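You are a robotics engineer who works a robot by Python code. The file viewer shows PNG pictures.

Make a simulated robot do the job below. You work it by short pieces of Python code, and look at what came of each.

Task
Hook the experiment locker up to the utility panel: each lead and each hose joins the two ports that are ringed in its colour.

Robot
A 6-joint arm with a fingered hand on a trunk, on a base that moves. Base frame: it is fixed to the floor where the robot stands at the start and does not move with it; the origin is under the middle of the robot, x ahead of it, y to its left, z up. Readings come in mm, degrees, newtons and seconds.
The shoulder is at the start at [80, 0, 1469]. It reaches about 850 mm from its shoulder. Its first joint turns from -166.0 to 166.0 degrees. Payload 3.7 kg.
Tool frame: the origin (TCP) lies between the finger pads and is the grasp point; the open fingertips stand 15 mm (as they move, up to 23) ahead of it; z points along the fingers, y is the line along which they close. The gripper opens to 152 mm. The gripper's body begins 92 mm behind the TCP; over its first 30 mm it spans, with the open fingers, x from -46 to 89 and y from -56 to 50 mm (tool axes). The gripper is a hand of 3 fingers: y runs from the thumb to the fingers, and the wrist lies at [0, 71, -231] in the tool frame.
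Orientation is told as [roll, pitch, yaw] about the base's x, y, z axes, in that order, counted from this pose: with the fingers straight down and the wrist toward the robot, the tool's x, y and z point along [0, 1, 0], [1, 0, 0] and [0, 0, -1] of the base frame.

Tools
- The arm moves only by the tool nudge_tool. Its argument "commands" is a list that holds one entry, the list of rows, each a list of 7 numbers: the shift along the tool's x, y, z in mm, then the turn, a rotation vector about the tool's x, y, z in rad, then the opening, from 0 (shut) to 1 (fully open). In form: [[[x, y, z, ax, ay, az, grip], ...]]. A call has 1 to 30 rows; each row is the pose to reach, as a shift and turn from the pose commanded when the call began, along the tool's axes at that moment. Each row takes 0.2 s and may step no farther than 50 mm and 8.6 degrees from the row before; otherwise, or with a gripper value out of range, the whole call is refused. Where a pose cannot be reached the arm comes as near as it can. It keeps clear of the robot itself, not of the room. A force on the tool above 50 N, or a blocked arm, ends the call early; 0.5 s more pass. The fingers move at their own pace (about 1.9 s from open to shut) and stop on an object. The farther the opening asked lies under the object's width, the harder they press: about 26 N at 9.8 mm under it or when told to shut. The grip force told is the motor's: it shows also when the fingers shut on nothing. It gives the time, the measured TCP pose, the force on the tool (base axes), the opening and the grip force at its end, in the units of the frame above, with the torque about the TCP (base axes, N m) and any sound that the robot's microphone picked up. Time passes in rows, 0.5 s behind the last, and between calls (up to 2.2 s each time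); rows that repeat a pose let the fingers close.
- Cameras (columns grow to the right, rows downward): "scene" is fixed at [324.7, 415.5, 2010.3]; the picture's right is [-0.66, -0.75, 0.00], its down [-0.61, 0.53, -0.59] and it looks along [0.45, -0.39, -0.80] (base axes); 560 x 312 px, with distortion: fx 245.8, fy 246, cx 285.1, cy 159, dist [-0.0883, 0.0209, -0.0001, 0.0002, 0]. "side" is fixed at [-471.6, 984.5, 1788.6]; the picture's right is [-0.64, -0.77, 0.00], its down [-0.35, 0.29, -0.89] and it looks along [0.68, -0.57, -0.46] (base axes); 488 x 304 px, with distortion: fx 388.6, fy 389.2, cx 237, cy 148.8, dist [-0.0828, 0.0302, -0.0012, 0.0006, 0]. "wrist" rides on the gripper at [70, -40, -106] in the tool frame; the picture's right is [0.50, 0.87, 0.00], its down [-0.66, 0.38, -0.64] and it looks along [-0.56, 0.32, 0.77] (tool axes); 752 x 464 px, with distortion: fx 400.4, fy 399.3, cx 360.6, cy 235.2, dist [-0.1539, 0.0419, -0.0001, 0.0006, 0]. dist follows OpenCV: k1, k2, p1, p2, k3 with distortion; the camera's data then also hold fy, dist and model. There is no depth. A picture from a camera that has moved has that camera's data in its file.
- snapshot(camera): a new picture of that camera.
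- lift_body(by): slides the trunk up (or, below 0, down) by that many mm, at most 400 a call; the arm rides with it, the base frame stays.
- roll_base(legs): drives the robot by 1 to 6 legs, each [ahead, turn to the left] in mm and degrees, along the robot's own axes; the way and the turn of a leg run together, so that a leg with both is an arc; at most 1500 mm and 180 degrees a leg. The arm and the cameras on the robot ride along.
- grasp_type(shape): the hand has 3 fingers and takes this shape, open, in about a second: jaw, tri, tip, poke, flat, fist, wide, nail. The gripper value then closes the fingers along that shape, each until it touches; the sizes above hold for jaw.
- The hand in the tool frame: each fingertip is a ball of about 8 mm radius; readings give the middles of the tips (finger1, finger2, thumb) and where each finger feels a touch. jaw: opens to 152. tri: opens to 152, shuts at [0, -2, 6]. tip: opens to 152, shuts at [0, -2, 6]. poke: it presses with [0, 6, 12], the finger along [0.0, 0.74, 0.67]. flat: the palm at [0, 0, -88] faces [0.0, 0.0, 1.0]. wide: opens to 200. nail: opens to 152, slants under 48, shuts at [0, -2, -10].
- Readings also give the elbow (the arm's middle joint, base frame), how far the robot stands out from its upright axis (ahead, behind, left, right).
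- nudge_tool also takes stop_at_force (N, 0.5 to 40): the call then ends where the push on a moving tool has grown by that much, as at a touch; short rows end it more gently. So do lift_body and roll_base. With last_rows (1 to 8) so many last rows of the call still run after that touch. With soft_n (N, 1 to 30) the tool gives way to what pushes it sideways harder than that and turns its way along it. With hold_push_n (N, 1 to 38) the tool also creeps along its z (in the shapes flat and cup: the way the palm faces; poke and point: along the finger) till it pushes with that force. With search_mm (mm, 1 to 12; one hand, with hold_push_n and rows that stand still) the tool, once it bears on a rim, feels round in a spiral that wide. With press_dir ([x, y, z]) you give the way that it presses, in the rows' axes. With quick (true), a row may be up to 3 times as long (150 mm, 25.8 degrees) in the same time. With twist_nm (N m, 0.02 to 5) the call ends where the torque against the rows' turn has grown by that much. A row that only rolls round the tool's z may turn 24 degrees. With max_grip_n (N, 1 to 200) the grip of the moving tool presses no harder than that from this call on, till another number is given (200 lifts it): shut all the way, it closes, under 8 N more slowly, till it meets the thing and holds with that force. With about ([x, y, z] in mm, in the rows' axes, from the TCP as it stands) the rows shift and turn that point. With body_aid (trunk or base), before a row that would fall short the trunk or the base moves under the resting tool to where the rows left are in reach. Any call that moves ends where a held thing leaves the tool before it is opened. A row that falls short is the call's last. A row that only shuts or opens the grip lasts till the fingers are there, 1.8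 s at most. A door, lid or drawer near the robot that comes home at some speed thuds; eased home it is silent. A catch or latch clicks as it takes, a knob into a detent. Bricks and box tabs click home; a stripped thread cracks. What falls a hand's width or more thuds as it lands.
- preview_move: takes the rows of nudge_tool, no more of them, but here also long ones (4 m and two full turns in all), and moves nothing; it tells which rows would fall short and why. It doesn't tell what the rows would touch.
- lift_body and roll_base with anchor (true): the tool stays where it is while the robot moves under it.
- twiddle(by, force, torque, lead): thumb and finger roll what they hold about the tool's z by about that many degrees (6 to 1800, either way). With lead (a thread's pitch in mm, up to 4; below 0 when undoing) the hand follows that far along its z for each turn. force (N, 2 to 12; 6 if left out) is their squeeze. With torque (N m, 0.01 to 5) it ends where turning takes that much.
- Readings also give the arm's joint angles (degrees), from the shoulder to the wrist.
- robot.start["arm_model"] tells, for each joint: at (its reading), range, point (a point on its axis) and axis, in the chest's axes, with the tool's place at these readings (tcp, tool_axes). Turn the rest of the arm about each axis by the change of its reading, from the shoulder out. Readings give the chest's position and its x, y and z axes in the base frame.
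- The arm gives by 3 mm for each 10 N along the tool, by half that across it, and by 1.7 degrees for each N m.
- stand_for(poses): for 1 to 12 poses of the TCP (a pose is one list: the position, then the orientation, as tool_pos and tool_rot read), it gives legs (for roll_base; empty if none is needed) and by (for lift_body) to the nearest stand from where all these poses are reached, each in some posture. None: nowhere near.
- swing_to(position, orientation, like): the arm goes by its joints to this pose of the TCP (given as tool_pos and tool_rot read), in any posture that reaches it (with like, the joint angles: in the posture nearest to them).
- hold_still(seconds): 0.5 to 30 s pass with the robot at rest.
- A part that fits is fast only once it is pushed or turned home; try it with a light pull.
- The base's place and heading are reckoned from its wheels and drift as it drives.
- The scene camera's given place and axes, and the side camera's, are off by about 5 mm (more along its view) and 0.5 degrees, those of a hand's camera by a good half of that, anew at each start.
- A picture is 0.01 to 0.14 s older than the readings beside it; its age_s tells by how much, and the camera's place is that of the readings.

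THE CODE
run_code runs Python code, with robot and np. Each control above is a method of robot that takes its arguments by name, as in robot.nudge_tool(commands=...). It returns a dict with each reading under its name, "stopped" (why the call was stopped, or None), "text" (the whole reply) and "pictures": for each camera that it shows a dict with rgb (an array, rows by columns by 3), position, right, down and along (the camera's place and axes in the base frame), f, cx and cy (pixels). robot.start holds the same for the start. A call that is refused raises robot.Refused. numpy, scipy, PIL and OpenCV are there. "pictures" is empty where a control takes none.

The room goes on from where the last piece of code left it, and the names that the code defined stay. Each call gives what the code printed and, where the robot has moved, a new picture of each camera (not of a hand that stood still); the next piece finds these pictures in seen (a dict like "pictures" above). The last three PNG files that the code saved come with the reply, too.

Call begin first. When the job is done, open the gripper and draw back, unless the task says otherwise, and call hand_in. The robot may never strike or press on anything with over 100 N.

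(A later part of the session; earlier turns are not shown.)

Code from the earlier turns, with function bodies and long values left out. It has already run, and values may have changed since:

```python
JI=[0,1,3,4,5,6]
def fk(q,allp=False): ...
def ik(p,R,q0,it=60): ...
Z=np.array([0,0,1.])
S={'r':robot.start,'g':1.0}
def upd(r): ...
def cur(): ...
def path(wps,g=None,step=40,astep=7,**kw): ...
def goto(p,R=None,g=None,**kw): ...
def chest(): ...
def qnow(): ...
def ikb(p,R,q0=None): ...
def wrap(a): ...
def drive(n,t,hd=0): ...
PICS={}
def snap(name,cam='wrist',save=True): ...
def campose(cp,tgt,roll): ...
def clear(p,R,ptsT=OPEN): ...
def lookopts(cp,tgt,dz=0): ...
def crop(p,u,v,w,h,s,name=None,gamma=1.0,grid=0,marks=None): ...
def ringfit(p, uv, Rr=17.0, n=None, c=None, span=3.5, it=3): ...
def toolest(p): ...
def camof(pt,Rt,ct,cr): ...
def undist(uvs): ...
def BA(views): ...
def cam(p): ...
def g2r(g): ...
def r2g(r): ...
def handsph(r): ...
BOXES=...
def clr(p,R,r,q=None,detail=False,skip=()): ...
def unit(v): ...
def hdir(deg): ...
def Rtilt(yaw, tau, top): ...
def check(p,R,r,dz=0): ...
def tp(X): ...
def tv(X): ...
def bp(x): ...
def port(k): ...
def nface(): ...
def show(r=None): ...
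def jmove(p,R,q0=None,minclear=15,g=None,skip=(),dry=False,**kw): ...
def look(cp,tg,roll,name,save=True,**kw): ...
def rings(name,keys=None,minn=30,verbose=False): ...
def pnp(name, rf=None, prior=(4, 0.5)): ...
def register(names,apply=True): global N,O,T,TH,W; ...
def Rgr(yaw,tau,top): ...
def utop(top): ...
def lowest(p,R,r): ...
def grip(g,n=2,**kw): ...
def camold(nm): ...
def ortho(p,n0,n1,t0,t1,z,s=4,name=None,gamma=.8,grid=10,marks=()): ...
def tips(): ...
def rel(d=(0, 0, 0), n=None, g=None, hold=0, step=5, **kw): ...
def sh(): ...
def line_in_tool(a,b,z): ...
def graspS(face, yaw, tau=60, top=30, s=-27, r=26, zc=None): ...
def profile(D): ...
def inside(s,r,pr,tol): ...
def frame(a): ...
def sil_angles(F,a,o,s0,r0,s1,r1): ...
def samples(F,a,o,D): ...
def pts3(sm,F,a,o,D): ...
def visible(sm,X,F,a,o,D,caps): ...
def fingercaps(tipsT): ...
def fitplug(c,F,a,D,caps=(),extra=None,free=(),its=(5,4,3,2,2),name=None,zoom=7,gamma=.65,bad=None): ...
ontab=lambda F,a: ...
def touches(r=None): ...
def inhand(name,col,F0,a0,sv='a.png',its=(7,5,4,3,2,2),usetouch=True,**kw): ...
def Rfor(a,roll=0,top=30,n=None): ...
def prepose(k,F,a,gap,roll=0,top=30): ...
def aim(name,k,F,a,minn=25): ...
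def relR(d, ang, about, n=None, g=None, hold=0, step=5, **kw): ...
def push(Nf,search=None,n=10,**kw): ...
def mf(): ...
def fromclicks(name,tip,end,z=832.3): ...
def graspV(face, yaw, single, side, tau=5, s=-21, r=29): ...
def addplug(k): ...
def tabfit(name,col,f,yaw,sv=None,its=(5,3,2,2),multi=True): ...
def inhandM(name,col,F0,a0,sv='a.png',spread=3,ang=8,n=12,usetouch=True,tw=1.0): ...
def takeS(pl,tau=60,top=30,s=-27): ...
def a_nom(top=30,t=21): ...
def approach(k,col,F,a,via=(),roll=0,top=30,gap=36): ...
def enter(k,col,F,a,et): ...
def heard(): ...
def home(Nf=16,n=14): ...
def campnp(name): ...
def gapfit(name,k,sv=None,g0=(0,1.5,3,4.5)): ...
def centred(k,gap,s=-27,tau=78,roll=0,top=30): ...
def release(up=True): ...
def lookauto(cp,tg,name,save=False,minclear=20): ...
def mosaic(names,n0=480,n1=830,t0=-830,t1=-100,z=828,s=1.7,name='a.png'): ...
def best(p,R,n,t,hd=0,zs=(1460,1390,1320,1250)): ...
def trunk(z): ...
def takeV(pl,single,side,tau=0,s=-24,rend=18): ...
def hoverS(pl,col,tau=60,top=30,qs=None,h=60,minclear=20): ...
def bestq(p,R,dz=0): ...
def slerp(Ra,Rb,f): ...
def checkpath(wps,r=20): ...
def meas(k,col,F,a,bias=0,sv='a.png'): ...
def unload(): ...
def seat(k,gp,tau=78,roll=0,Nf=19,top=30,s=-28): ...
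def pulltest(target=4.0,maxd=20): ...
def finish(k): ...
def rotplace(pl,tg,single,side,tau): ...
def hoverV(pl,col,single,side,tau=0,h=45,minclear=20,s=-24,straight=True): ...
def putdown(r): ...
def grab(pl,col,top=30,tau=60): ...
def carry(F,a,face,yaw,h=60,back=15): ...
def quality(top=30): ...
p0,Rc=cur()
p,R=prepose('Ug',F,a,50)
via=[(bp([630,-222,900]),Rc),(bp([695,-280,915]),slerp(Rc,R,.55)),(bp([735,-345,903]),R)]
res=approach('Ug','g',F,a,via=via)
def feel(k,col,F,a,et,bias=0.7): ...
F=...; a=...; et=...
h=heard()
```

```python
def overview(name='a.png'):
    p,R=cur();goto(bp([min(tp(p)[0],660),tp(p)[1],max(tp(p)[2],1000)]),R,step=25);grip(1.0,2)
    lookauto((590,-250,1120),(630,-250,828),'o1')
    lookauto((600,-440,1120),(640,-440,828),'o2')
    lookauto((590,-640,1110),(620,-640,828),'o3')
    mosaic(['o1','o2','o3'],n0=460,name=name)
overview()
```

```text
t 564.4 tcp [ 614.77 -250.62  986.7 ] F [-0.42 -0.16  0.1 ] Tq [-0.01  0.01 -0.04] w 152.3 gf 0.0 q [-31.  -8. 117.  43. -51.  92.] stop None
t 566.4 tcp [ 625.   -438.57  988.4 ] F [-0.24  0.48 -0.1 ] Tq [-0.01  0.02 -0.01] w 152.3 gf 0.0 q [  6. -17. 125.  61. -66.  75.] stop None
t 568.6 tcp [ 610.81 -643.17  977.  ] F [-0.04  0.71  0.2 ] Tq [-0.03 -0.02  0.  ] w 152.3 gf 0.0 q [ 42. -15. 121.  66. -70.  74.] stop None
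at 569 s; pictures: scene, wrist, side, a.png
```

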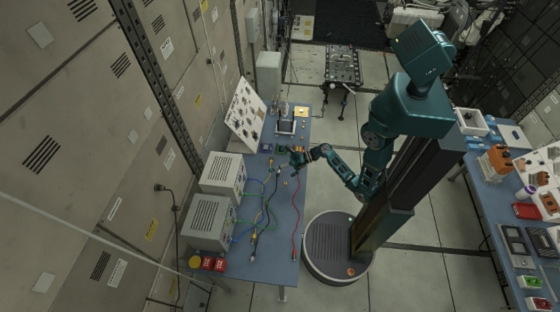

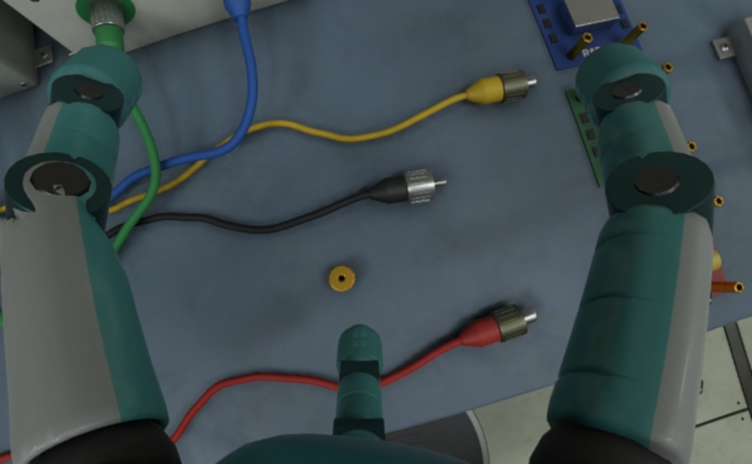

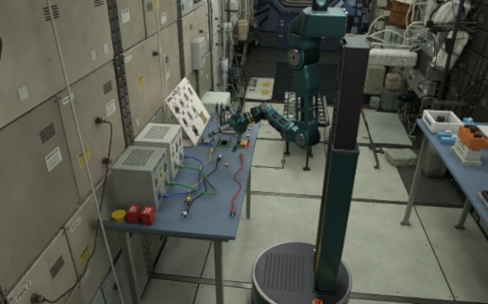

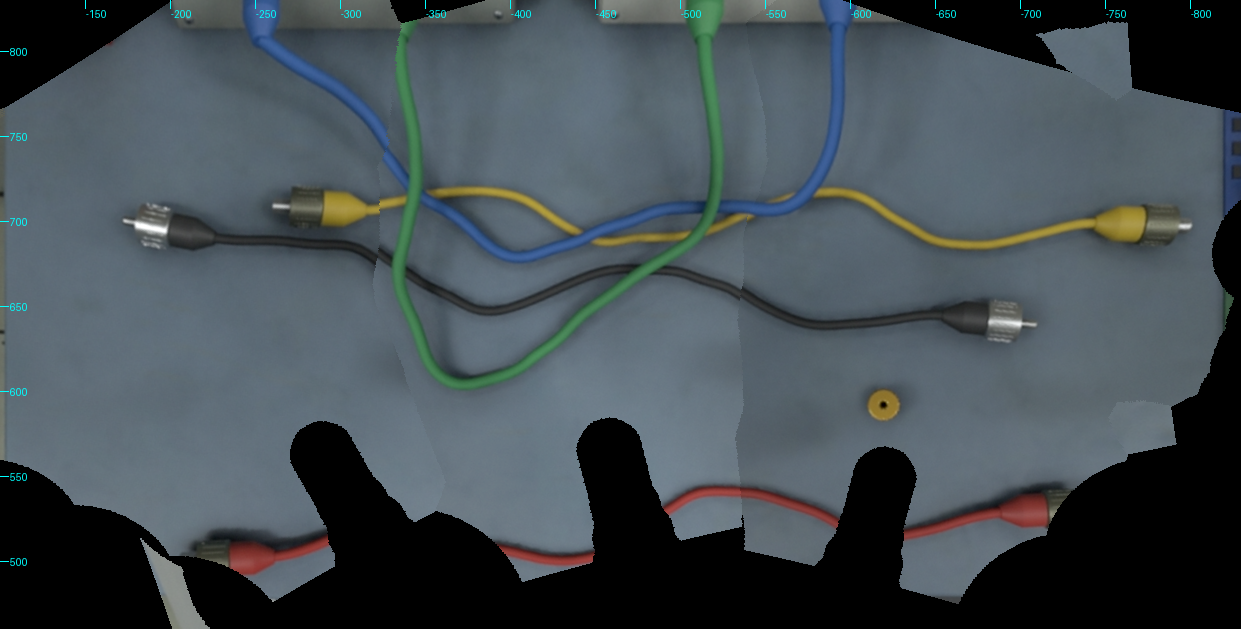

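```python
YR=tabfit('o3','y',*fromclicks('o3',(536,81),(466,96)));KR=tabfit('o3','k',*fromclicks('o3',(447,183),(368,193)));RRp=tabfit('o3','r',*fromclicks('o3',(537,316),(459,342)))
BOXES['pcbs']=([480,-900,820],[780,-816,855])
tg=((752,-752),-62)
for single in (30,150,270):
  for side in (1,-1):
    A,B=rotplace(YR,tg,single,side,2);print(single,side,clr(*A,28,detail=True,skip=('table',)),clr(*B,28,detail=True,skip=('table',)),bestq(*A),bestq(*B))
print(bestq(*graspS(*tg)),bestq(*graspS(*tg),-40),clr(*graspS(*tg),27,detail=True),S['r']['chest position'])
```

```text
len 56.03035336394725
y [ 695.6  -786.92  831.95] -92.4 pitch 0.9 107 0.85
len 56.156274072008834
k [ 638.61 -698.26  832.22] -96.7 pitch -1.6 100 0.81
len 57.681467224817
r [ 532.24 -731.85  832.26] -85.9 pitch 1.8 103 0.65
30 1 {'pcbs': (1.0, 13)} {'pcbs': (20.5, 13)} None None
30 -1 {'pcbs': (-0.6, 23)} {'board0': (31.6, 22), 'board1': (33.7, 21)} (40, [24, 26, 60, -28, -54, -132]) (5, [22, 30, 54, -7, -43, -167])
150 1 {'pcbs': (1.0, 22)} {'pcbs': (20.5, 22)} (24, [21, 44, 26, -39, -80, -68]) (26, [17, 44, 28, -42, -64, -89])
150 -1 {'pcbs': (-0.6, 5)} {'locker': (18.0, 44), 'board0': (31.6, 4), 'board1': (33.7, 3)} (12, [37, 50, 14, 43, -72, 67]) None
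270 1 {'pcbs': (1.0, 4)} {'pcbs': (20.5, 4), 'board1': (28.7, 43), 'board2': (16.3, 44), 'board3': (29.3, 44)} (34, [34, 24, 64, 27, -53, 138]) (37, [31, 37, 39, 42, -60, 104])
270 -1 {'pcbs': (-0.6, 14)} {'locker': (20.0, 48), 'board0': (31.6, 13), 'board1': (33.7, 12)} None None
(65, [12, 11, 67, -1, -29, 91]) (69, [12, 9, 78, -1, -39, 91]) {'table': (-0.8, 15), 'locker': (30.9, 43)} [479.7, -263.4, 1412.1]
at 569 s; pictures: none, as the robot has not moved
```

```python
YR=hoverV(YR,'y',270,1,tau=2,h=55,s=-26,straight=False,minclear=15)
```

```text
grasp (33, [33, 23, 65, 26, -53, 139]) (27, [33, 23, 78, 23, -65, 145]) {'table': (-1.0, 8), 'pcbs': (5.0, 4)}
t 574.8 tcp [ 691.62 -758.74  890.2 ] F [-0.07 -0.07  0.6 ] Tq [0.01 0.02 0.  ] w 40.2 gf 0.1 q [ 33.  22.  77.  23. -64. 145.] stop None
t 575.9 tcp [ 691.53 -762.29  863.  ] F [ 0.33  0.37 -0.1 ] Tq [-0.    0.01  0.  ] w 40.2 gf 0.1 q [ 34.  23.  71.  24. -58. 142.] stop None
y [ 696.21 -785.26  831.85] -92.3 pitch -0.3 84 0.78
at 576 s; pictures: scene, wrist, side, a.png
```

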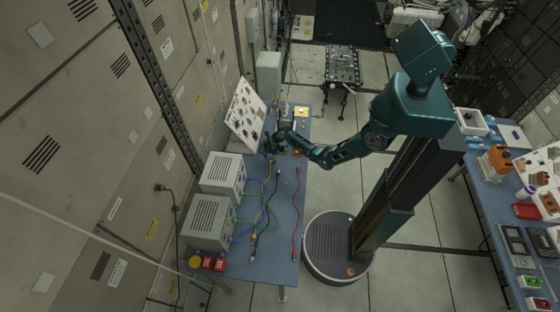

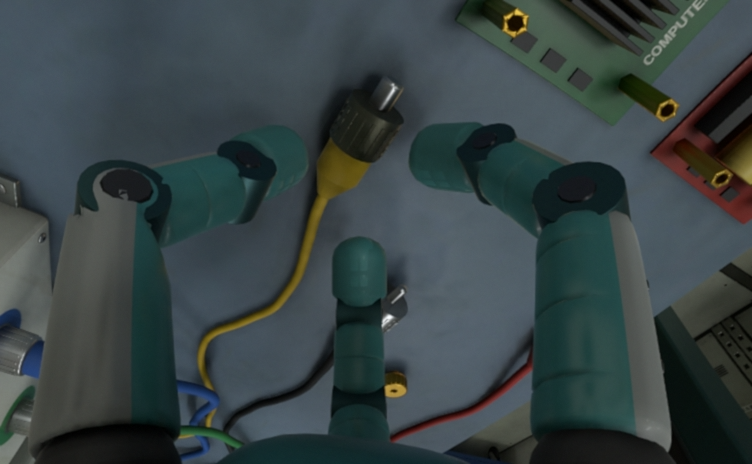

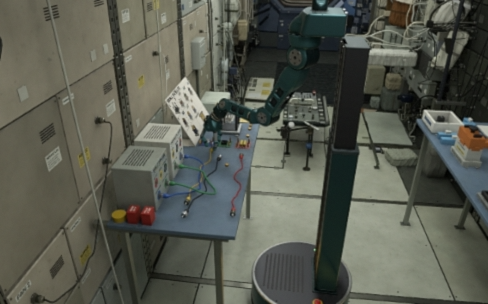

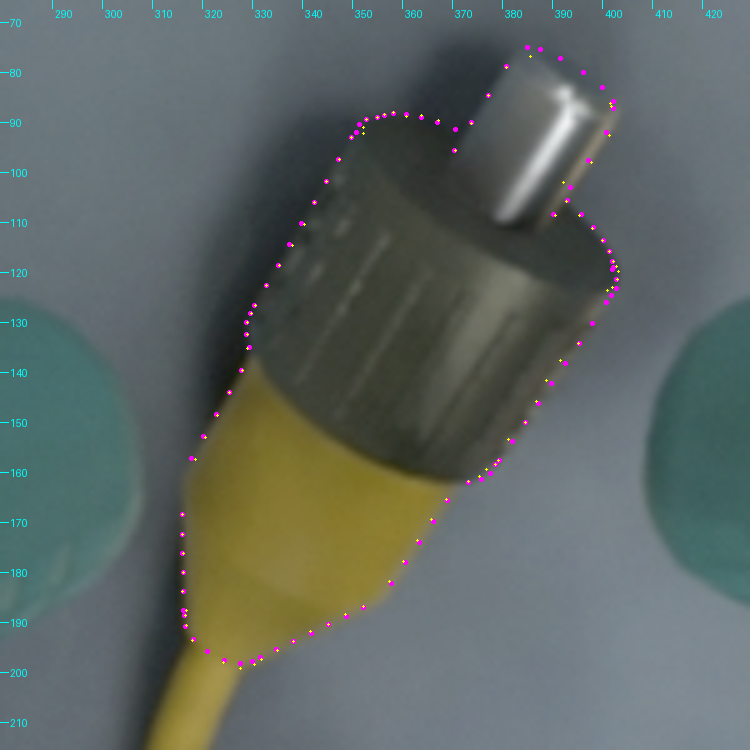

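```python
def relocate(pl,col,single,side,tg,tau=2,s=-23.5,h=18,back=0):
    ok=takeV(pl,single,side,tau=tau,s=s,rend=17)
    if not ok:return False
    grip(r2g(15),2);show()
    snap('n1',save=False);R=cur()[1];a0=R.T@hdir(pl[1]+9*side);F0=5*utop(single)+[0,0,6]-s*a0
    F,a=inhandM('n1',col,F0,a0,usetouch=True,tw=1.5,n=8,ang=7,sv='b.png')
    if np.linalg.norm(F-F0)>12 or a@a0<0.9: print('fit doubtful; nominal');F,a=F0,a0
    p1,R1,r=carry(F,a,*tg,h=h,back=back)
    if not putdown(r):return False
    snap('n2',save=False);f=tg[0];ortho('n2',f[0]-90,f[0]+70,f[1]-100,f[1]+100,832,4,'a.png');return True
relocate(YR,'y',270,1,((755,-755),-58),s=-24.5)
```

```text
t 579.2 tcp [ 691.05 -761.32  836.5 ] F [-1.1  -0.63  2.6 ] Tq [ 0.02  0.04 -0.01] w 40.4 gf 0.0 q [ 33.  24.  64.  26. -53. 139.] stop None
   | mean force: [-0.19, -0.24, 1.92]
   | touch: [[20.7, 17.8, 16.3], -, -]
   tips [[23.7, 14.7, 6.0], [-23.7, 14.3, 6.4], [0.4, -28.1, 6.3]] z [829.99 829.6  831.18]
t 580.3 tcp [ 692.41 -761.46  834.5 ] F [-0.3  -0.94  0.8 ] Tq [-0.02  0.03 -0.02] w 30.4 gf 2.9 q [ 33.  24.  63.  26. -52. 138.] stop None
   | mean force: [0.05, 0.17, 0.68]
   | touch: [[11.9, 1.2, 4.3], [-11.6, 0.7, 3.2], [1.7, -17.6, 5.5]]
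   tips [[13.4, 8.8, 3.1], [-12.9, 7.8, 2.8], [0.3, -24.4, 6.0]] z [831.1  831.39 829.4 ]
t 582.3 tcp [ 692.26 -761.47  834.8 ] F [-1.29  0.35  4.3 ] Tq [-0.04 -0.04  0.  ] w 24.9 gf 19.3 q [ 33.  23.  63.  27. -52. 138.] stop None
   | mean force: [-0.67, -0.19, 3.58]
   | touch: [[9.5, 2.6, 3.2], [-6.9, -0.1, 1.0], [0.9, -18.5, 5.4]]
   tips [[12.6, 6.9, 2.9], [-8.8, 4.9, 2.0], [-0.4, -21.6, 5.0]] z [831.68 832.58 830.63]
t 584.0 tcp [ 692.57 -760.67  845.8 ] F [-0.07  0.07 -0.5 ] Tq [-0.    0.06 -0.03] w 24.5 gf 12.5 q [ 33.  23.  66.  25. -55. 140.] stop None
   | mean force: [-0.12, -0.15, -0.2]
   | touch: [[11.1, 2.0, 4.1], [-7.7, 1.0, 2.0], [1.0, -18.0, 5.4]]
   tips [[12.6, 6.9, 2.9], [-9.9, 6.2, 2.0], [-0.1, -23.3, 7.1]] z [842.63 843.59 839.56]
t 584.7 tcp [ 692.72 -760.81  845.8 ] F [ 0.07  0.07 -0.8 ] Tq [ 0.01 -0.01 -0.03] w 23.9 gf 15.9 q [ 33.  23.  66.  26. -55. 140.] stop None
   | mean force: [-0.24, -0.23, -0.91]
   | touch: [[9.2, 1.8, 3.7], [-7.0, 1.8, 2.0], [1.3, -17.7, 5.8]]
F [ 24.17 -11.77   8.81] a [ 0.96 -0.2   0.18] off z 79.4 toward -12 {'n': 34, 'rms': 0.9212481367120279, 'sd': array([0.28, 0.19, 0.92, 1.19, 0.36])} touch s,r [(-18.1, 10.4), (-34.0, 6.9), (-21.3, 10.6)]
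path clear 10.1 (array([ 735.47, -736.35,  846.5 ]), {'table': (10.1, 8), 'pcbs': (28.0, 4), 'board1': (38.7, 43), 'board2': (23.9, 43), 'board3': (36.9, 44)}) margin 31 max step 7 end [ 31.  33.  50.  37. -59. 116.]
t 586.6 tcp [ 734.77 -734.83  845.6 ] F [-0.42 -0.02 -0.3 ] Tq [0.03 0.02 0.03] w 23.9 gf 16.0 q [ 30.  33.  50.  37. -59. 116.] stop None
   | touch: [[10.5, 2.4, 4.4], [-6.9, 1.1, 2.1], [1.2, -18.1, 5.7]]
   tips [[10.7, 6.5, 2.8], [-8.9, 5.2, 2.0], [-0.1, -23.3, 7.1]] z [842.63 843.37 839.32]
t 588.0 tcp [ 734.83 -735.82  839.2 ] F [ 0.08 -0.21 -0.1 ] Tq [-0.01  0.01 -0.01] w 23.9 gf 16.4 q [ 31.  33.  47.  38. -57. 114.] stop None
   | touch: [[10.2, 2.4, 4.3], [-6.9, 0.9, 2.9], [1.1, -17.7, 6.6]]
   tips [[10.7, 6.5, 2.8], [-8.9, 5.2, 2.0], [-0.1, -23.3, 7.1]] z [836.23 836.97 832.92]
t 591.9 tcp [ 734.87 -736.53  897.3 ] F [-0.25 -0.58  0.3 ] Tq [0.03 0.03 0.  ] w 41.6 gf 0.1 q [ 31.  31.  65.  34. -69. 124.] stop None
at 592 s; pictures: scene, wrist, side, b.png, a.png
```

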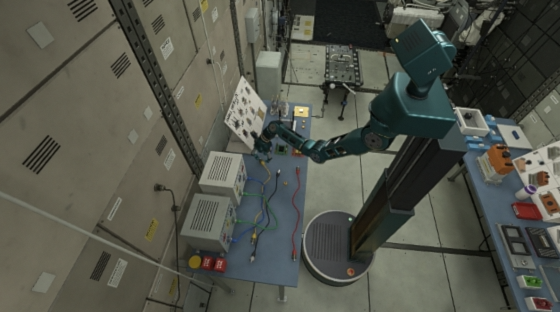

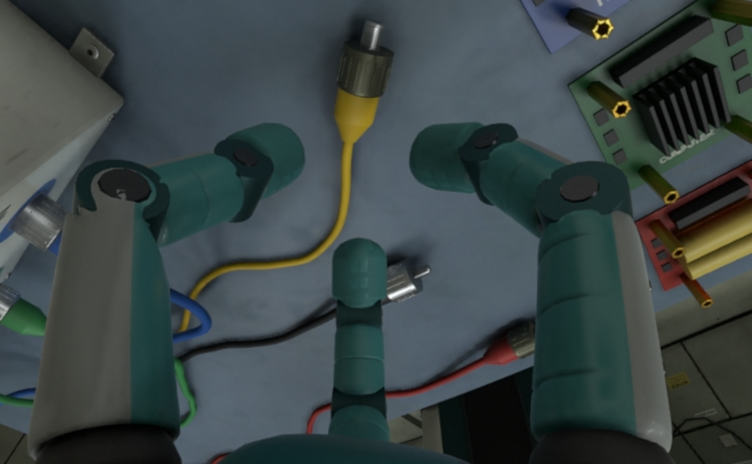

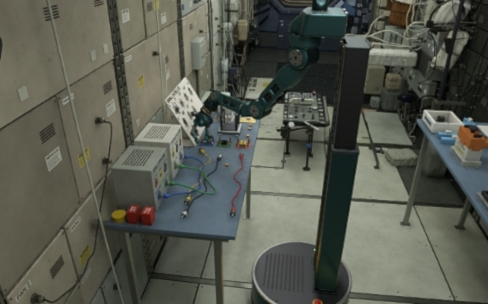

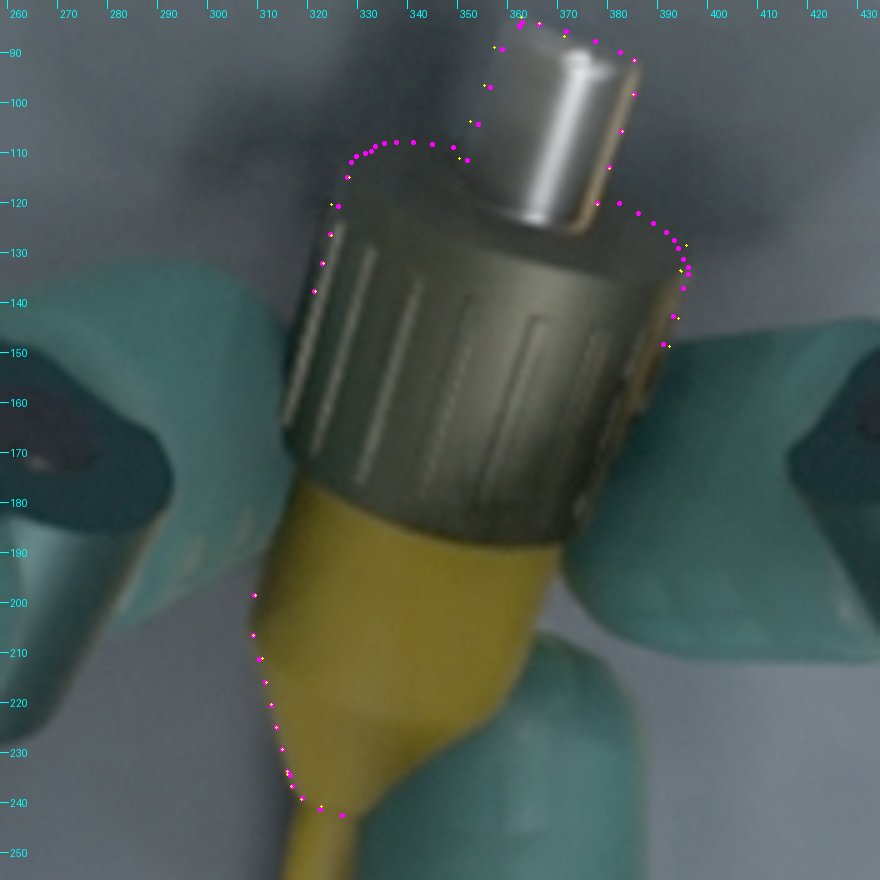

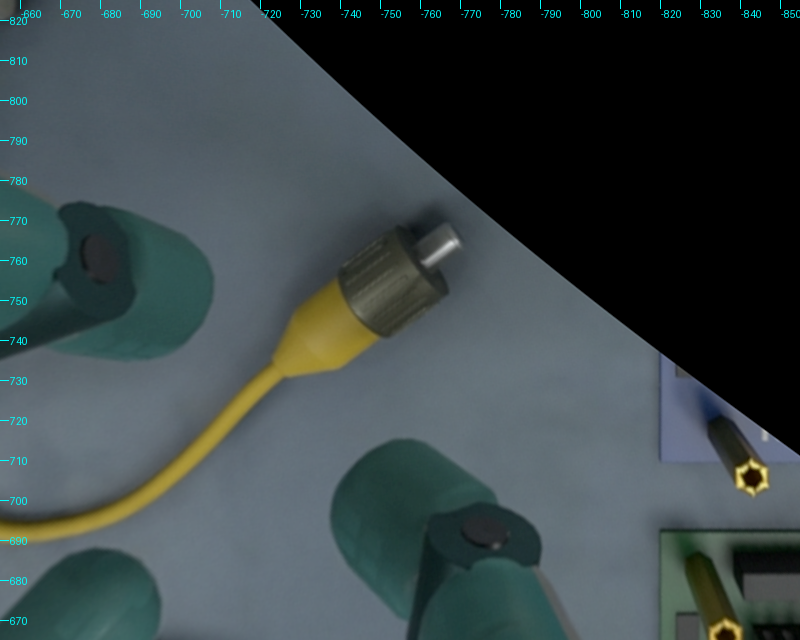

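```python
def takeS(pl,tau=60,top=30,s=-26):
    p,R=graspS(*pl,tau=tau,top=top,s=s,r=27)
    r=goto(p+5*Z,R,step=4,stop_at_force=7)
    if r['stopped']: sh();return False
    rel((0,0,tp(p)[2]-3.3-tp(S['r']['tool_pos'])[2]),step=1.5,hold=2)
    if mf()[2]<2: rel((0,0,-1.5),hold=2)
    sh();z=np.sort(tips()[:,2])
    if z[1]>832 or mf()[2]>12: print('tips not down');return False
    f=mf()[2];rel((0,0,-2 if f<3 else -1),g=r2g(23),hold=2,max_grip_n=6)
    f=mf()[2]
    if f<3: rel((0,0,-1.5),hold=2)
    show()
    for mg in (6,9,12,16): grip(r2g(12),4,max_grip_n=mg)
    sh();quality(top)
    r=rel((0,0,15),step=2.5,hold=3)
    if r['stopped']: sh();return False
    for mg in (19,23): grip(r2g(12),4,max_grip_n=mg)
    r=rel((0,0,25),step=6,hold=3);sh();q=quality(top)
    return (not r['stopped']) and q['nt']==3 and q['drop']>14.5 and q['pair']>28.5
def grab(pl,col,top=30,tau=60):
    ok=takeS(pl,tau=tau,top=top);print('good hold',ok)
    if not ok:return None
    snap('k4',save=False);a0=a_nom(top,84-tau);return inhandM('k4',col,-7.8*utop(top)+[0,0,4.8]+25*a0,a0,n=6,ang=4,sv='b.png')
YR=tabfit('n2','y',(760,-760),-51)
YR=hoverS(YR,'y',h=75,minclear=15)
res=grab(YR,'y')
```

```text
y [ 760.24 -760.73  831.81] -52.8 pitch 0.5 85 0.97
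grasp (66, [18, 11, 68, 20, -32, 62]) {'table': (-0.4, 15)}
t 595.2 tcp [ 744.76 -741.22  923.1 ] F [ 0.09 -0.35 -0.3 ] Tq [-0.03  0.03  0.  ] w 37.4 gf 0.0 q [ 19.   8.  87.  15. -49.  69.] stop None
t 596.7 tcp [ 745.46 -741.18  861.8 ] F [ 1.06  0.13 -0.2 ] Tq [ 0.02 -0.01  0.  ] w 37.4 gf 0.1 q [ 18.  10.  72.  19. -35.  64.] stop None
y [ 759.83 -759.95  832.08] -53.1 pitch -0.8 78 0.72
t 600.0 tcp [ 745.   -739.15  843.7 ] F [-0.1   0.49  3.5 ] Tq [ 0.02 -0.06 -0.03] w 37.5 gf 0.1 q [ 18.  11.  65.  22. -30.  61.] stop None
   | mean force: [-0.21, 0.99, 2.67]
   | touch: [-, [-30.3, 11.9, 11.2], [-5.1, -29.1, 15.5]]
   tips [[22.9, 13.6, 5.7], [-24.1, 13.7, 6.2], [0.0, -26.3, 5.5]] z [864.02 828.38 829.61]
t 601.9 tcp [ 744.61 -739.88  840.9 ] F [-1.19  1.07  3.8 ] Tq [-0.04  0.09 -0.04] w 29.9 gf 1.1 q [ 18.  11.  64.  22. -30.  61.] stop None
   | mean force: [-0.44, -0.54, 4.26]
   | touch: [-, [-39.8, 14.9, -4.6], [-3.9, -19.7, 11.6]]
t 605.6 tcp [ 744.47 -739.89  840.5 ] F [-0.86  0.09  3.3 ] Tq [-0.03 -0.02 -0.02] w 24.4 gf 15.4 q [ 18.  11.  64.  22. -29.  60.] stop None
   | mean force: [-0.71, -0.97, 3.48]
   | touch: [[5.8, 2.4, 8.4], [-13.3, 4.5, 5.4], [-2.5, -14.2, 4.9]]
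   tips [[9.2, 5.0, 2.7], [-16.1, 9.0, 5.0], [0.5, -17.4, 4.6]] z [848.26 829.8  831.06]
{'top': 10.5, 'pair': 31.2, 'drop': 19.3, 'nt': 3}
t 612.6 tcp [ 744.65 -739.24  880.2 ] F [-0.22  0.06 -0.3 ] Tq [ 0.04 -0.01  0.01] w 24.3 gf 16.2 q [ 18.   9.  77.  17. -39.  66.] stop None
   | mean force: [-0.01, -0.27, -0.69]
   | touch: [[4.0, 2.0, 5.8], [-13.4, 4.0, 5.6], [-3.2, -13.5, 5.2]]
   tips [[8.4, 5.3, 2.3], [-16.1, 9.0, 5.0], [0.5, -17.4, 4.6]] z [887.67 869.48 870.77]
{'top': 9.9, 'pair': 31.2, 'drop': 18.8, 'nt': 3}
good hold True
F [ 3.25  1.98 29.18] a [0.36 0.22 0.91] off z 24.9 toward 31 {'n': 45, 'rms': 0.6658789363681287, 'sd': array([0.17, 0.11, 0.4 , 0.35, 0.18])} touch s,r [(-20.9, 10.4), (-26.9, 10.6), (-27.5, 10.1)]
at 613 s; pictures: scene, wrist, side, a.png, b.png
```

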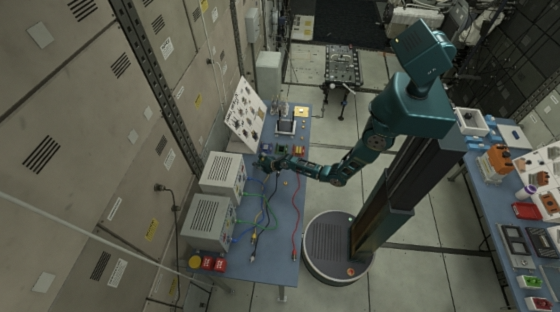

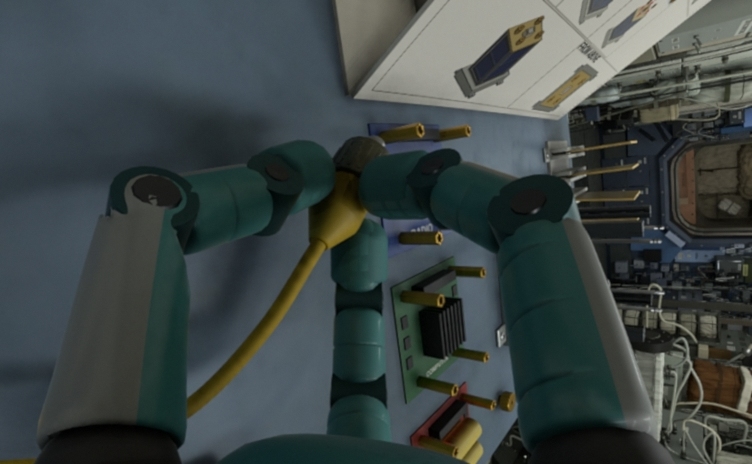

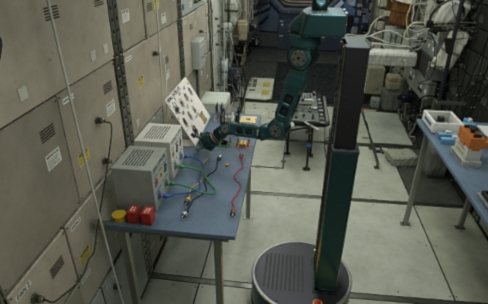

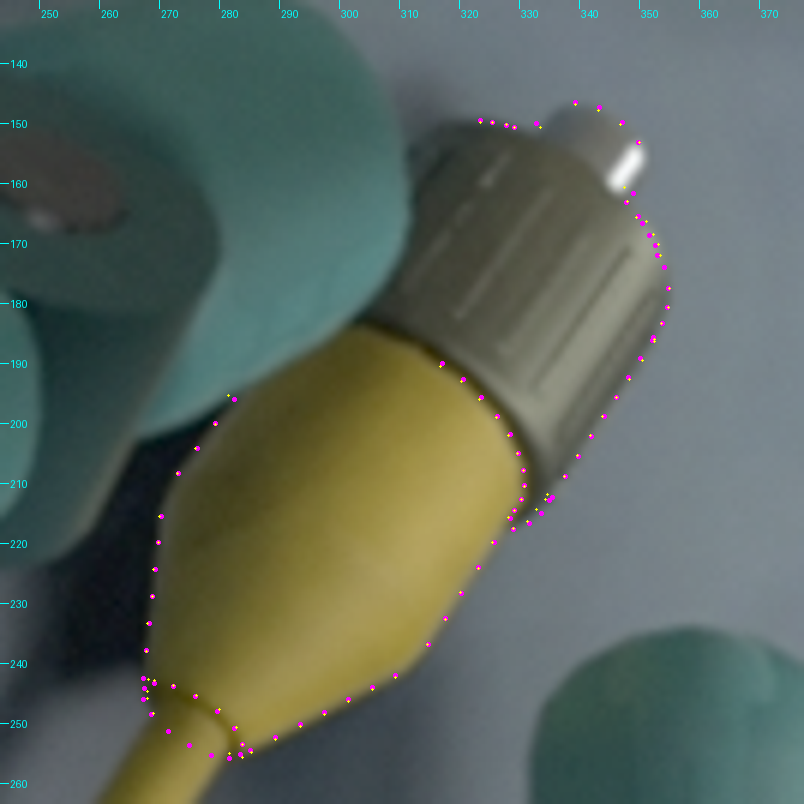

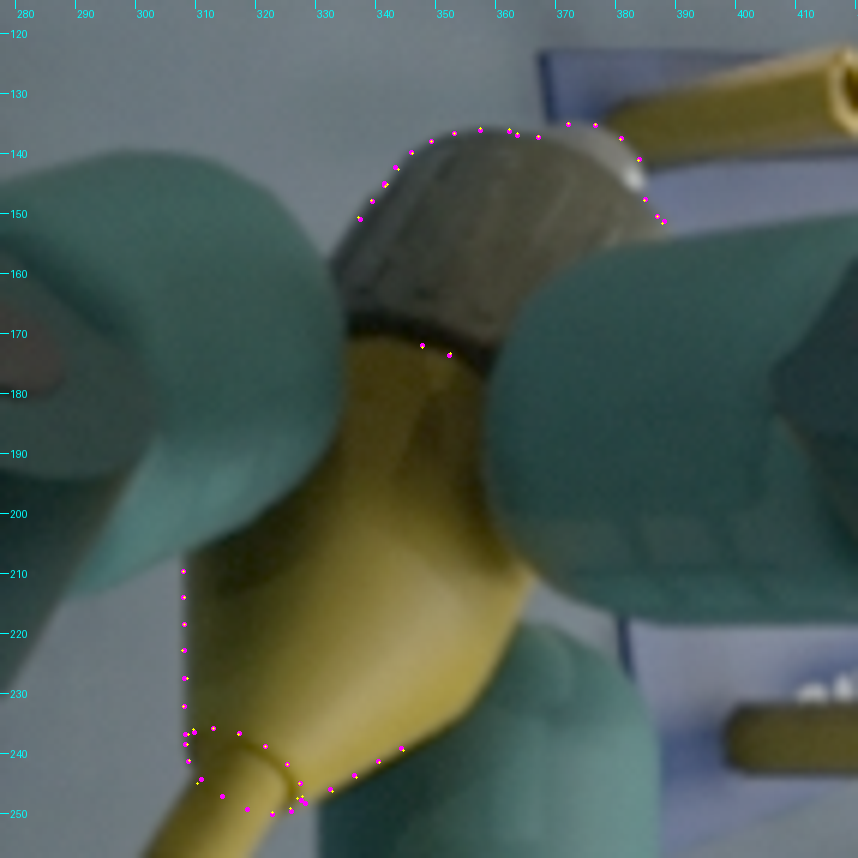

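```python
import inspect
F,a=res
print(F,a)
show()
```

```text
[ 3.25  1.98 29.18] [0.36 0.22 0.91]
t 612.6 tcp [ 744.65 -739.24  880.2 ] F [-0.22  0.06 -0.3 ] Tq [ 0.04 -0.01  0.01] w 24.3 gf 16.2 q [ 18.   9.  77.  17. -39.  66.] stop None
   | mean force: [-0.01, -0.27, -0.69]
   | touch: [[4.0, 2.0, 5.8], [-13.4, 4.0, 5.6], [-3.2, -13.5, 5.2]]
at 613 s; pictures: none, as the robot has not moved
```

```python
from PIL import Image
ims=[]
for c in ['scene','side','wrist']:
    r=robot.snapshot(camera=c)
    im=Image.fromarray(np.array(r['pictures'][c]['rgb']).astype(np.uint8))
    s={'scene':2.5,'side':2.5,'wrist':1.5}[c]
    im.resize((int(im.width*s),int(im.height*s)),Image.LANCZOS).save(c+'_big.png')
p,R=prepose('Ly',F,a,50);print(tp(p),tp(cur()[0]))
```

```text
[ 741.39 -490.52  950.91] [ 744.65 -739.24  880.2 ]
(a, roll=0, top=30, n=None)
at 613 s; pictures: scene_big.png, side_big.png, wrist_big.png
```

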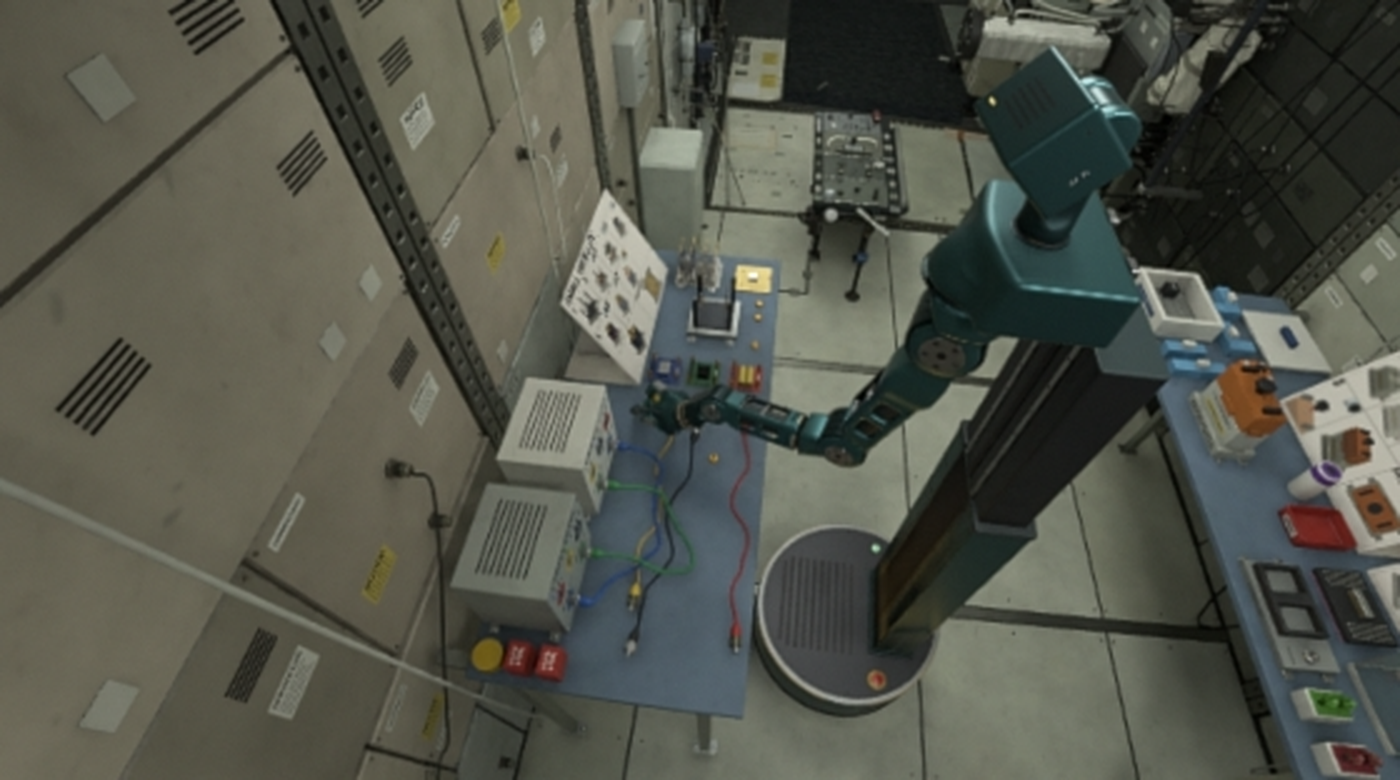

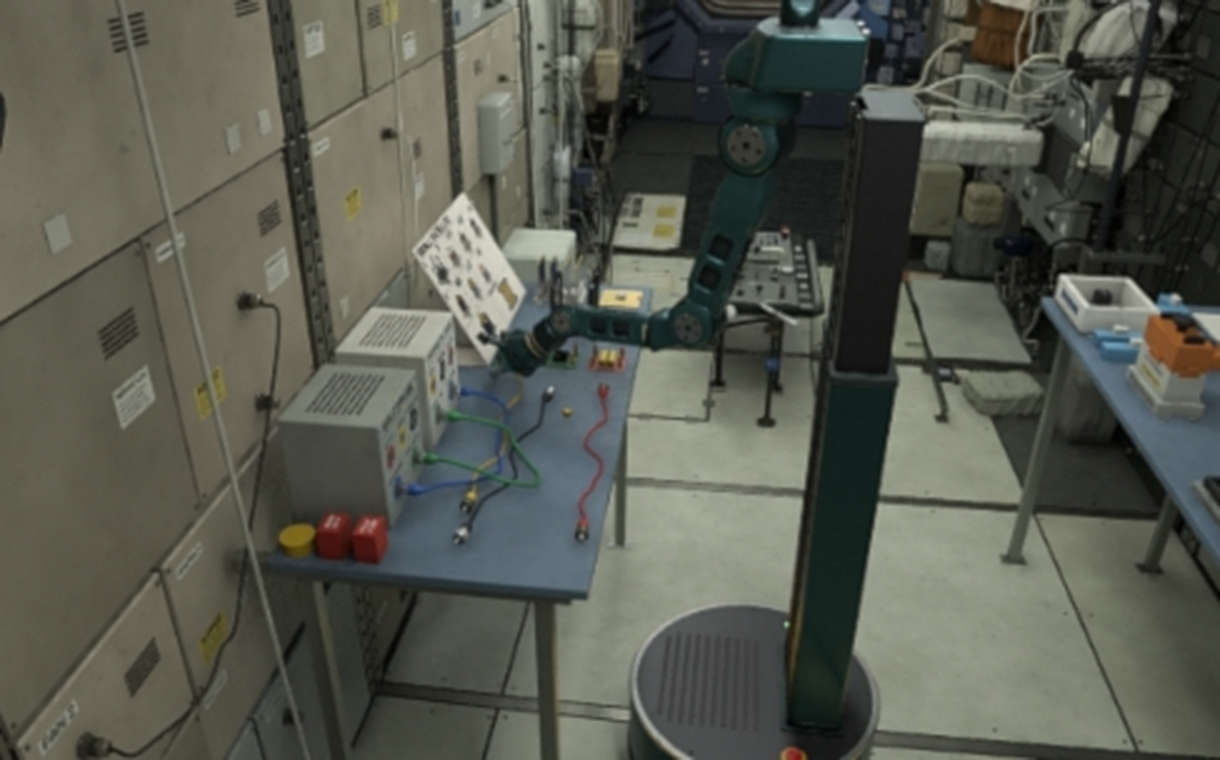

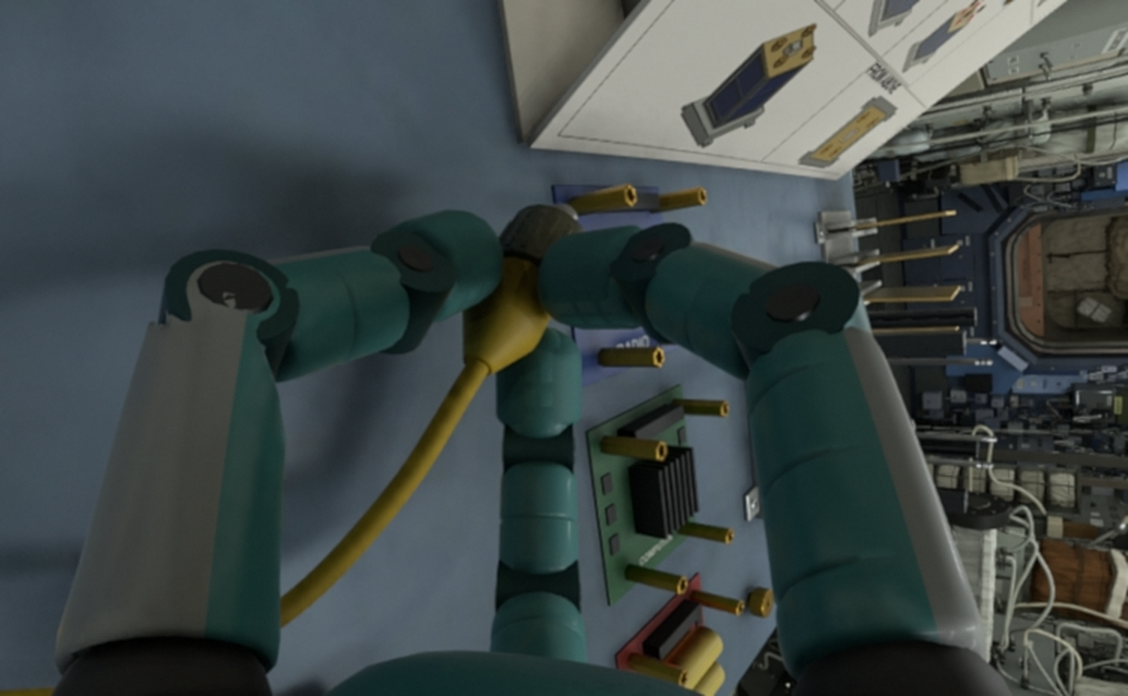

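```python
p0,R0=cur();pp,Rp=prepose('Ly',F,a,50)
via=[(bp([715,-715,925]),slerp(R0,Rp,0.15)),(bp([675,-640,945]),slerp(R0,Rp,0.5)),(bp([645,-540,945]),slerp(R0,Rp,0.85)),(bp([640,-480,945]),Rp)]
c=checkpath(via+[(pp,Rp)])
if c>15:
    r=path(via,step=12,astep=4);sh()
```

```text
Traceback (most recent call last):
  File "code112", line 3, in <module>
    c=checkpath(via+[(pp,Rp)])
  File "code80", line 6, in checkpath
    q2,e=ikb(p,R,q);assert e<1,('unreachable',tp(p),q2);dq=max(dq,np.abs(q2-q).max());q=q2;c=clr(p,R,r,q);wm=min(wm,margin(q),q[1]+19)
                           ^^^
AssertionError: ('unreachable', array([ 742.79, -737.73,  883.  ]), array([  -6.26,   25.73,    0.  ,   18.56, -144.63,  -77.62,  169.15]))
at 613 s; pictures: none, as the robot has not moved
```

```python
print(qnow(),JI,S['r']['text'])
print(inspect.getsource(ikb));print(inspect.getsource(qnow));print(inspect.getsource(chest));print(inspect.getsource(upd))
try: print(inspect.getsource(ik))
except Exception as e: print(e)
```

```text
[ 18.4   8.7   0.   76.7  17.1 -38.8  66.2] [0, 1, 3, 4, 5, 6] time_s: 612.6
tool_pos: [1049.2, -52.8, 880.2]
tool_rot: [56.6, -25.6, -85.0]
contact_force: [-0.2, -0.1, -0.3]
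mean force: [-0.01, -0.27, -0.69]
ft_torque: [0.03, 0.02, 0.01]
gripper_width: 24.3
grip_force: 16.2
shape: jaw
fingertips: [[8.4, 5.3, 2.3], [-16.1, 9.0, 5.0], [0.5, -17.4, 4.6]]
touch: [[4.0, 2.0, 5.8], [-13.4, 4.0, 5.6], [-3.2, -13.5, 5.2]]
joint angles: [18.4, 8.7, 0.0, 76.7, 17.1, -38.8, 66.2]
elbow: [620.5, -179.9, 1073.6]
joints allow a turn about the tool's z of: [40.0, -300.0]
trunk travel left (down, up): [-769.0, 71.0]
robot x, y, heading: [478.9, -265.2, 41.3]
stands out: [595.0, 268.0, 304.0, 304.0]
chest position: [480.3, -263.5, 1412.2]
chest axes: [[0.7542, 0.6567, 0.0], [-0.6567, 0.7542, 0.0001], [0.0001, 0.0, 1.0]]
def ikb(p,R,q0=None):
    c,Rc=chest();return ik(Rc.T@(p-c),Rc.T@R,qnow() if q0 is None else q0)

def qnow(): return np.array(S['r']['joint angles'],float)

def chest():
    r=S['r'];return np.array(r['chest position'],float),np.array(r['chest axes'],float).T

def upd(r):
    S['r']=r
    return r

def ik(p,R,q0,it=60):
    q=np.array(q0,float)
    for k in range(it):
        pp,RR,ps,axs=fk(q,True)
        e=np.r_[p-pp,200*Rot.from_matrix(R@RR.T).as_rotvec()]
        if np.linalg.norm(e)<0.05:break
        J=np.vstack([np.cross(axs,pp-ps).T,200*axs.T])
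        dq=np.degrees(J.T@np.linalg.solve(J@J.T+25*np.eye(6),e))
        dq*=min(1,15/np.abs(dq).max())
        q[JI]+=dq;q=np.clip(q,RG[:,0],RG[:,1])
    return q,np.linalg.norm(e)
at 613 s; pictures: none, as the robot has not moved
```

```python
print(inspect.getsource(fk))
import types,re
fn={k:v for k,v in globals().items() if isinstance(v,types.FunctionType) and v.__globals__ is globals()}
import dis
def gl(code):
    o=set(i.argval for i in dis.get_instructions(code) if i.opname in('LOAD_GLOBAL',))
    for cc in code.co_consts:
        if isinstance(cc,types.CodeType):o|=gl(cc)
    return o
use={}
for k,v in fn.items():
    for g_ in gl(v.__code__):
        if g_ in globals() and not isinstance(globals()[g_],(types.FunctionType,types.ModuleType,type)): use.setdefault(g_,[]).append(k)
for k,v in use.items(): print(k,v[:6])
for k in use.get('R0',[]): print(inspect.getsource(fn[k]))
```

```text
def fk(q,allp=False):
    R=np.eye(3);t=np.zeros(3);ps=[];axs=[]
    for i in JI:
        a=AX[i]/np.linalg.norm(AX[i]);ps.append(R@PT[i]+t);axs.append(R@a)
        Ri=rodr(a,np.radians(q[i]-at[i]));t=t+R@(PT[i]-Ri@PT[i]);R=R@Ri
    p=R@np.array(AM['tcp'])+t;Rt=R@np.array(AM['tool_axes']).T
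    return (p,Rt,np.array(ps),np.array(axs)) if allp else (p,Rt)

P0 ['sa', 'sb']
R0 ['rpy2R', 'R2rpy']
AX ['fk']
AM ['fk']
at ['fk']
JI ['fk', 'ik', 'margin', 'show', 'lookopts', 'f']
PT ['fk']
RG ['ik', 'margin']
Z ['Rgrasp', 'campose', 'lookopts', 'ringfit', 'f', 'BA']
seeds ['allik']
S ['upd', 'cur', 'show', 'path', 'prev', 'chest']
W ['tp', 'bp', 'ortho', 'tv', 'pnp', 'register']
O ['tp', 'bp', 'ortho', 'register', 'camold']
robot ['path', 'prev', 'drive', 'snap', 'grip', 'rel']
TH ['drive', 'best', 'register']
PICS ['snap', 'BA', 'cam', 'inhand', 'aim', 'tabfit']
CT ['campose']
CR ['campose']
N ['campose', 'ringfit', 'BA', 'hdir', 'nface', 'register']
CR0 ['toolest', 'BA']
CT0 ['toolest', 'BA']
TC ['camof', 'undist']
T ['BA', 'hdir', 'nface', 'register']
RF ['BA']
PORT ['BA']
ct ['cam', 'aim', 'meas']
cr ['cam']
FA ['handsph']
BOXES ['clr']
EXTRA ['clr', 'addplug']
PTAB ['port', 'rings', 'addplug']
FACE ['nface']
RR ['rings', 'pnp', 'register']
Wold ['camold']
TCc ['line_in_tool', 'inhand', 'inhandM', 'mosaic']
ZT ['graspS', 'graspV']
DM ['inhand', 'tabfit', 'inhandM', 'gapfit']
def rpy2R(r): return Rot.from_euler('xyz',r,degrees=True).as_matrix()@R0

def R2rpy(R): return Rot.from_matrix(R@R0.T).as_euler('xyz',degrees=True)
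at 613 s; pictures: none, as the robot has not moved
```

```python
R0=np.array([[0,1,0],[1,0,0],[0,0,-1]],float).T
pc,Rcur=cur();q_,e_=ikb(pc,Rcur);print(q_,e_);assert e_<1 and np.abs(q_-qnow()).max()<3
pp,Rp=prepose('Ly',F,a,50)
via=[(bp([715,-715,925]),slerp(Rcur,Rp,0.15)),(bp([675,-640,945]),slerp(Rcur,Rp,0.5)),(bp([645,-540,945]),slerp(Rcur,Rp,0.85)),(bp([640,-480,945]),Rp)]
c=checkpath(via+[(pp,Rp)])
if c>15:
    r=path(via,step=12,astep=4);sh()
```

```text
[ 18.4    8.49   0.    78.1   16.77 -39.84  66.6 ] 0.00012340075193634985
path clear 46.6 (array([ 737.24, -733.18,  891.4 ]), {}) margin 0 max step 7 end [  7.  -1. 102.  43. -69.  27.]
t 618.7 tcp [ 642.45 -477.55  944.7 ] F [ 0.01 -0.14  0.2 ] Tq [ 0.01 -0.03 -0.01] w 24.1 gf 16.1 q [  6. -18. 115.  43. -66.  25.] stop None
   | touch: [[4.4, 2.2, 5.0], [-13.0, 3.5, 4.7], [-2.1, -14.4, 4.5]]
   tips [[8.4, 5.3, 2.3], [-15.2, 9.1, 5.2], [0.5, -17.4, 4.6]] z [952.72 934.68 935.28]
at 619 s; pictures: scene, wrist, side
```

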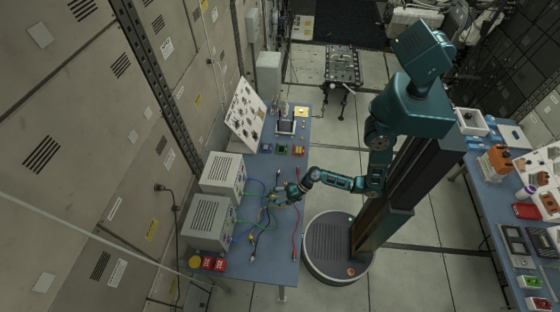

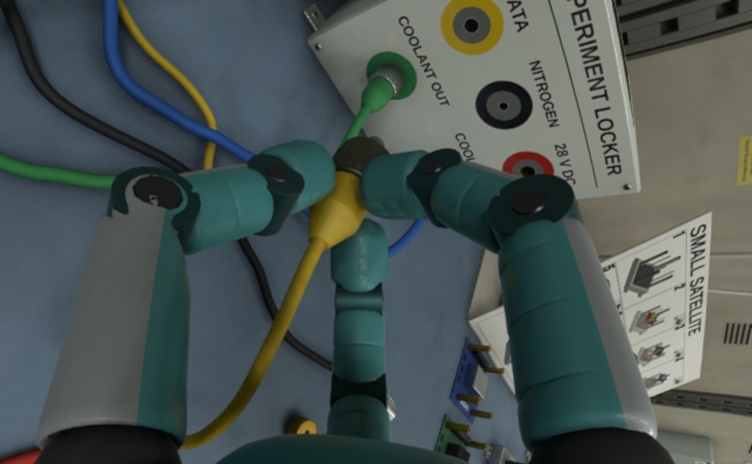

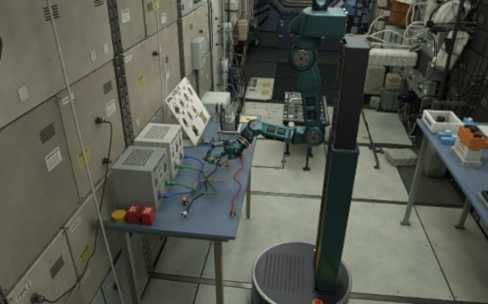

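```python
out=approach('Ly','y',F,a)
if out: F,a,et=out;print(F,a,et)
```

```text
at port [  5.52   6.89   0.    92.07  42.64 -67.36  26.94] 0.0 {'locker': (5.8, 8)}
t 621.4 tcp [ 755.3  -490.93  950.4 ] F [-0.21 -0.08  0.6 ] Tq [-0.03  0.01 -0.01] w 24.2 gf 16.0 q [  6.   1.  98.  43. -68.  26.] stop None
   | touch: [[3.3, 0.7, 5.0], [-12.7, 3.7, 3.9], [-2.3, -13.2, 5.3]]
   tips [[8.4, 5.3, 2.3], [-15.2, 9.1, 5.2], [0.5, -17.4, 4.6]] z [958.42 940.33 941.03]
F [ 3.07  1.8  28.9 ] a [0.34 0.22 0.91] off z 24.1 toward 33 {'n': 42, 'rms': 0.6636459610916956, 'sd': array([0.17, 0.11, 0.38, 0.36, 0.19])} touch s,r [(-22.0, 9.4), (-27.8, 10.2), (-26.7, 9.9)]
rings ['Lr', 'Ly'] corr [ 0.09  0.72 -0.05 -0.02 -0.   -0.09] 
 face->port [36.61  0.01  0.62]  tip->port [26.62  0.03  0.77]  turn needed [ 0.   -0.87  0.41]
F [ 3.11  1.97 29.16] a [0.35 0.22 0.91] off z 24.6 toward 32 {'n': 43, 'rms': 0.6050898953510127, 'sd': array([0.21, 0.11, 0.41, 0.35, 0.18])} touch s,r [(-22.6, 10.3), (-27.1, 10.5), (-27.3, 10.5)]
rings ['Lk', 'Lr', 'Ly'] corr [ 0.14  0.12 -0.43 -0.04  0.08 -0.09] 
 face->port [15.51  0.74  0.35]  tip->port [5.51 0.68 0.28]  turn needed [-0.    0.38 -0.11]
[ 3.11  1.97 29.16] [0.35 0.22 0.91] [5.51 0.68 0.28]
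at 623 s; pictures: scene, wrist, side, a.png
```

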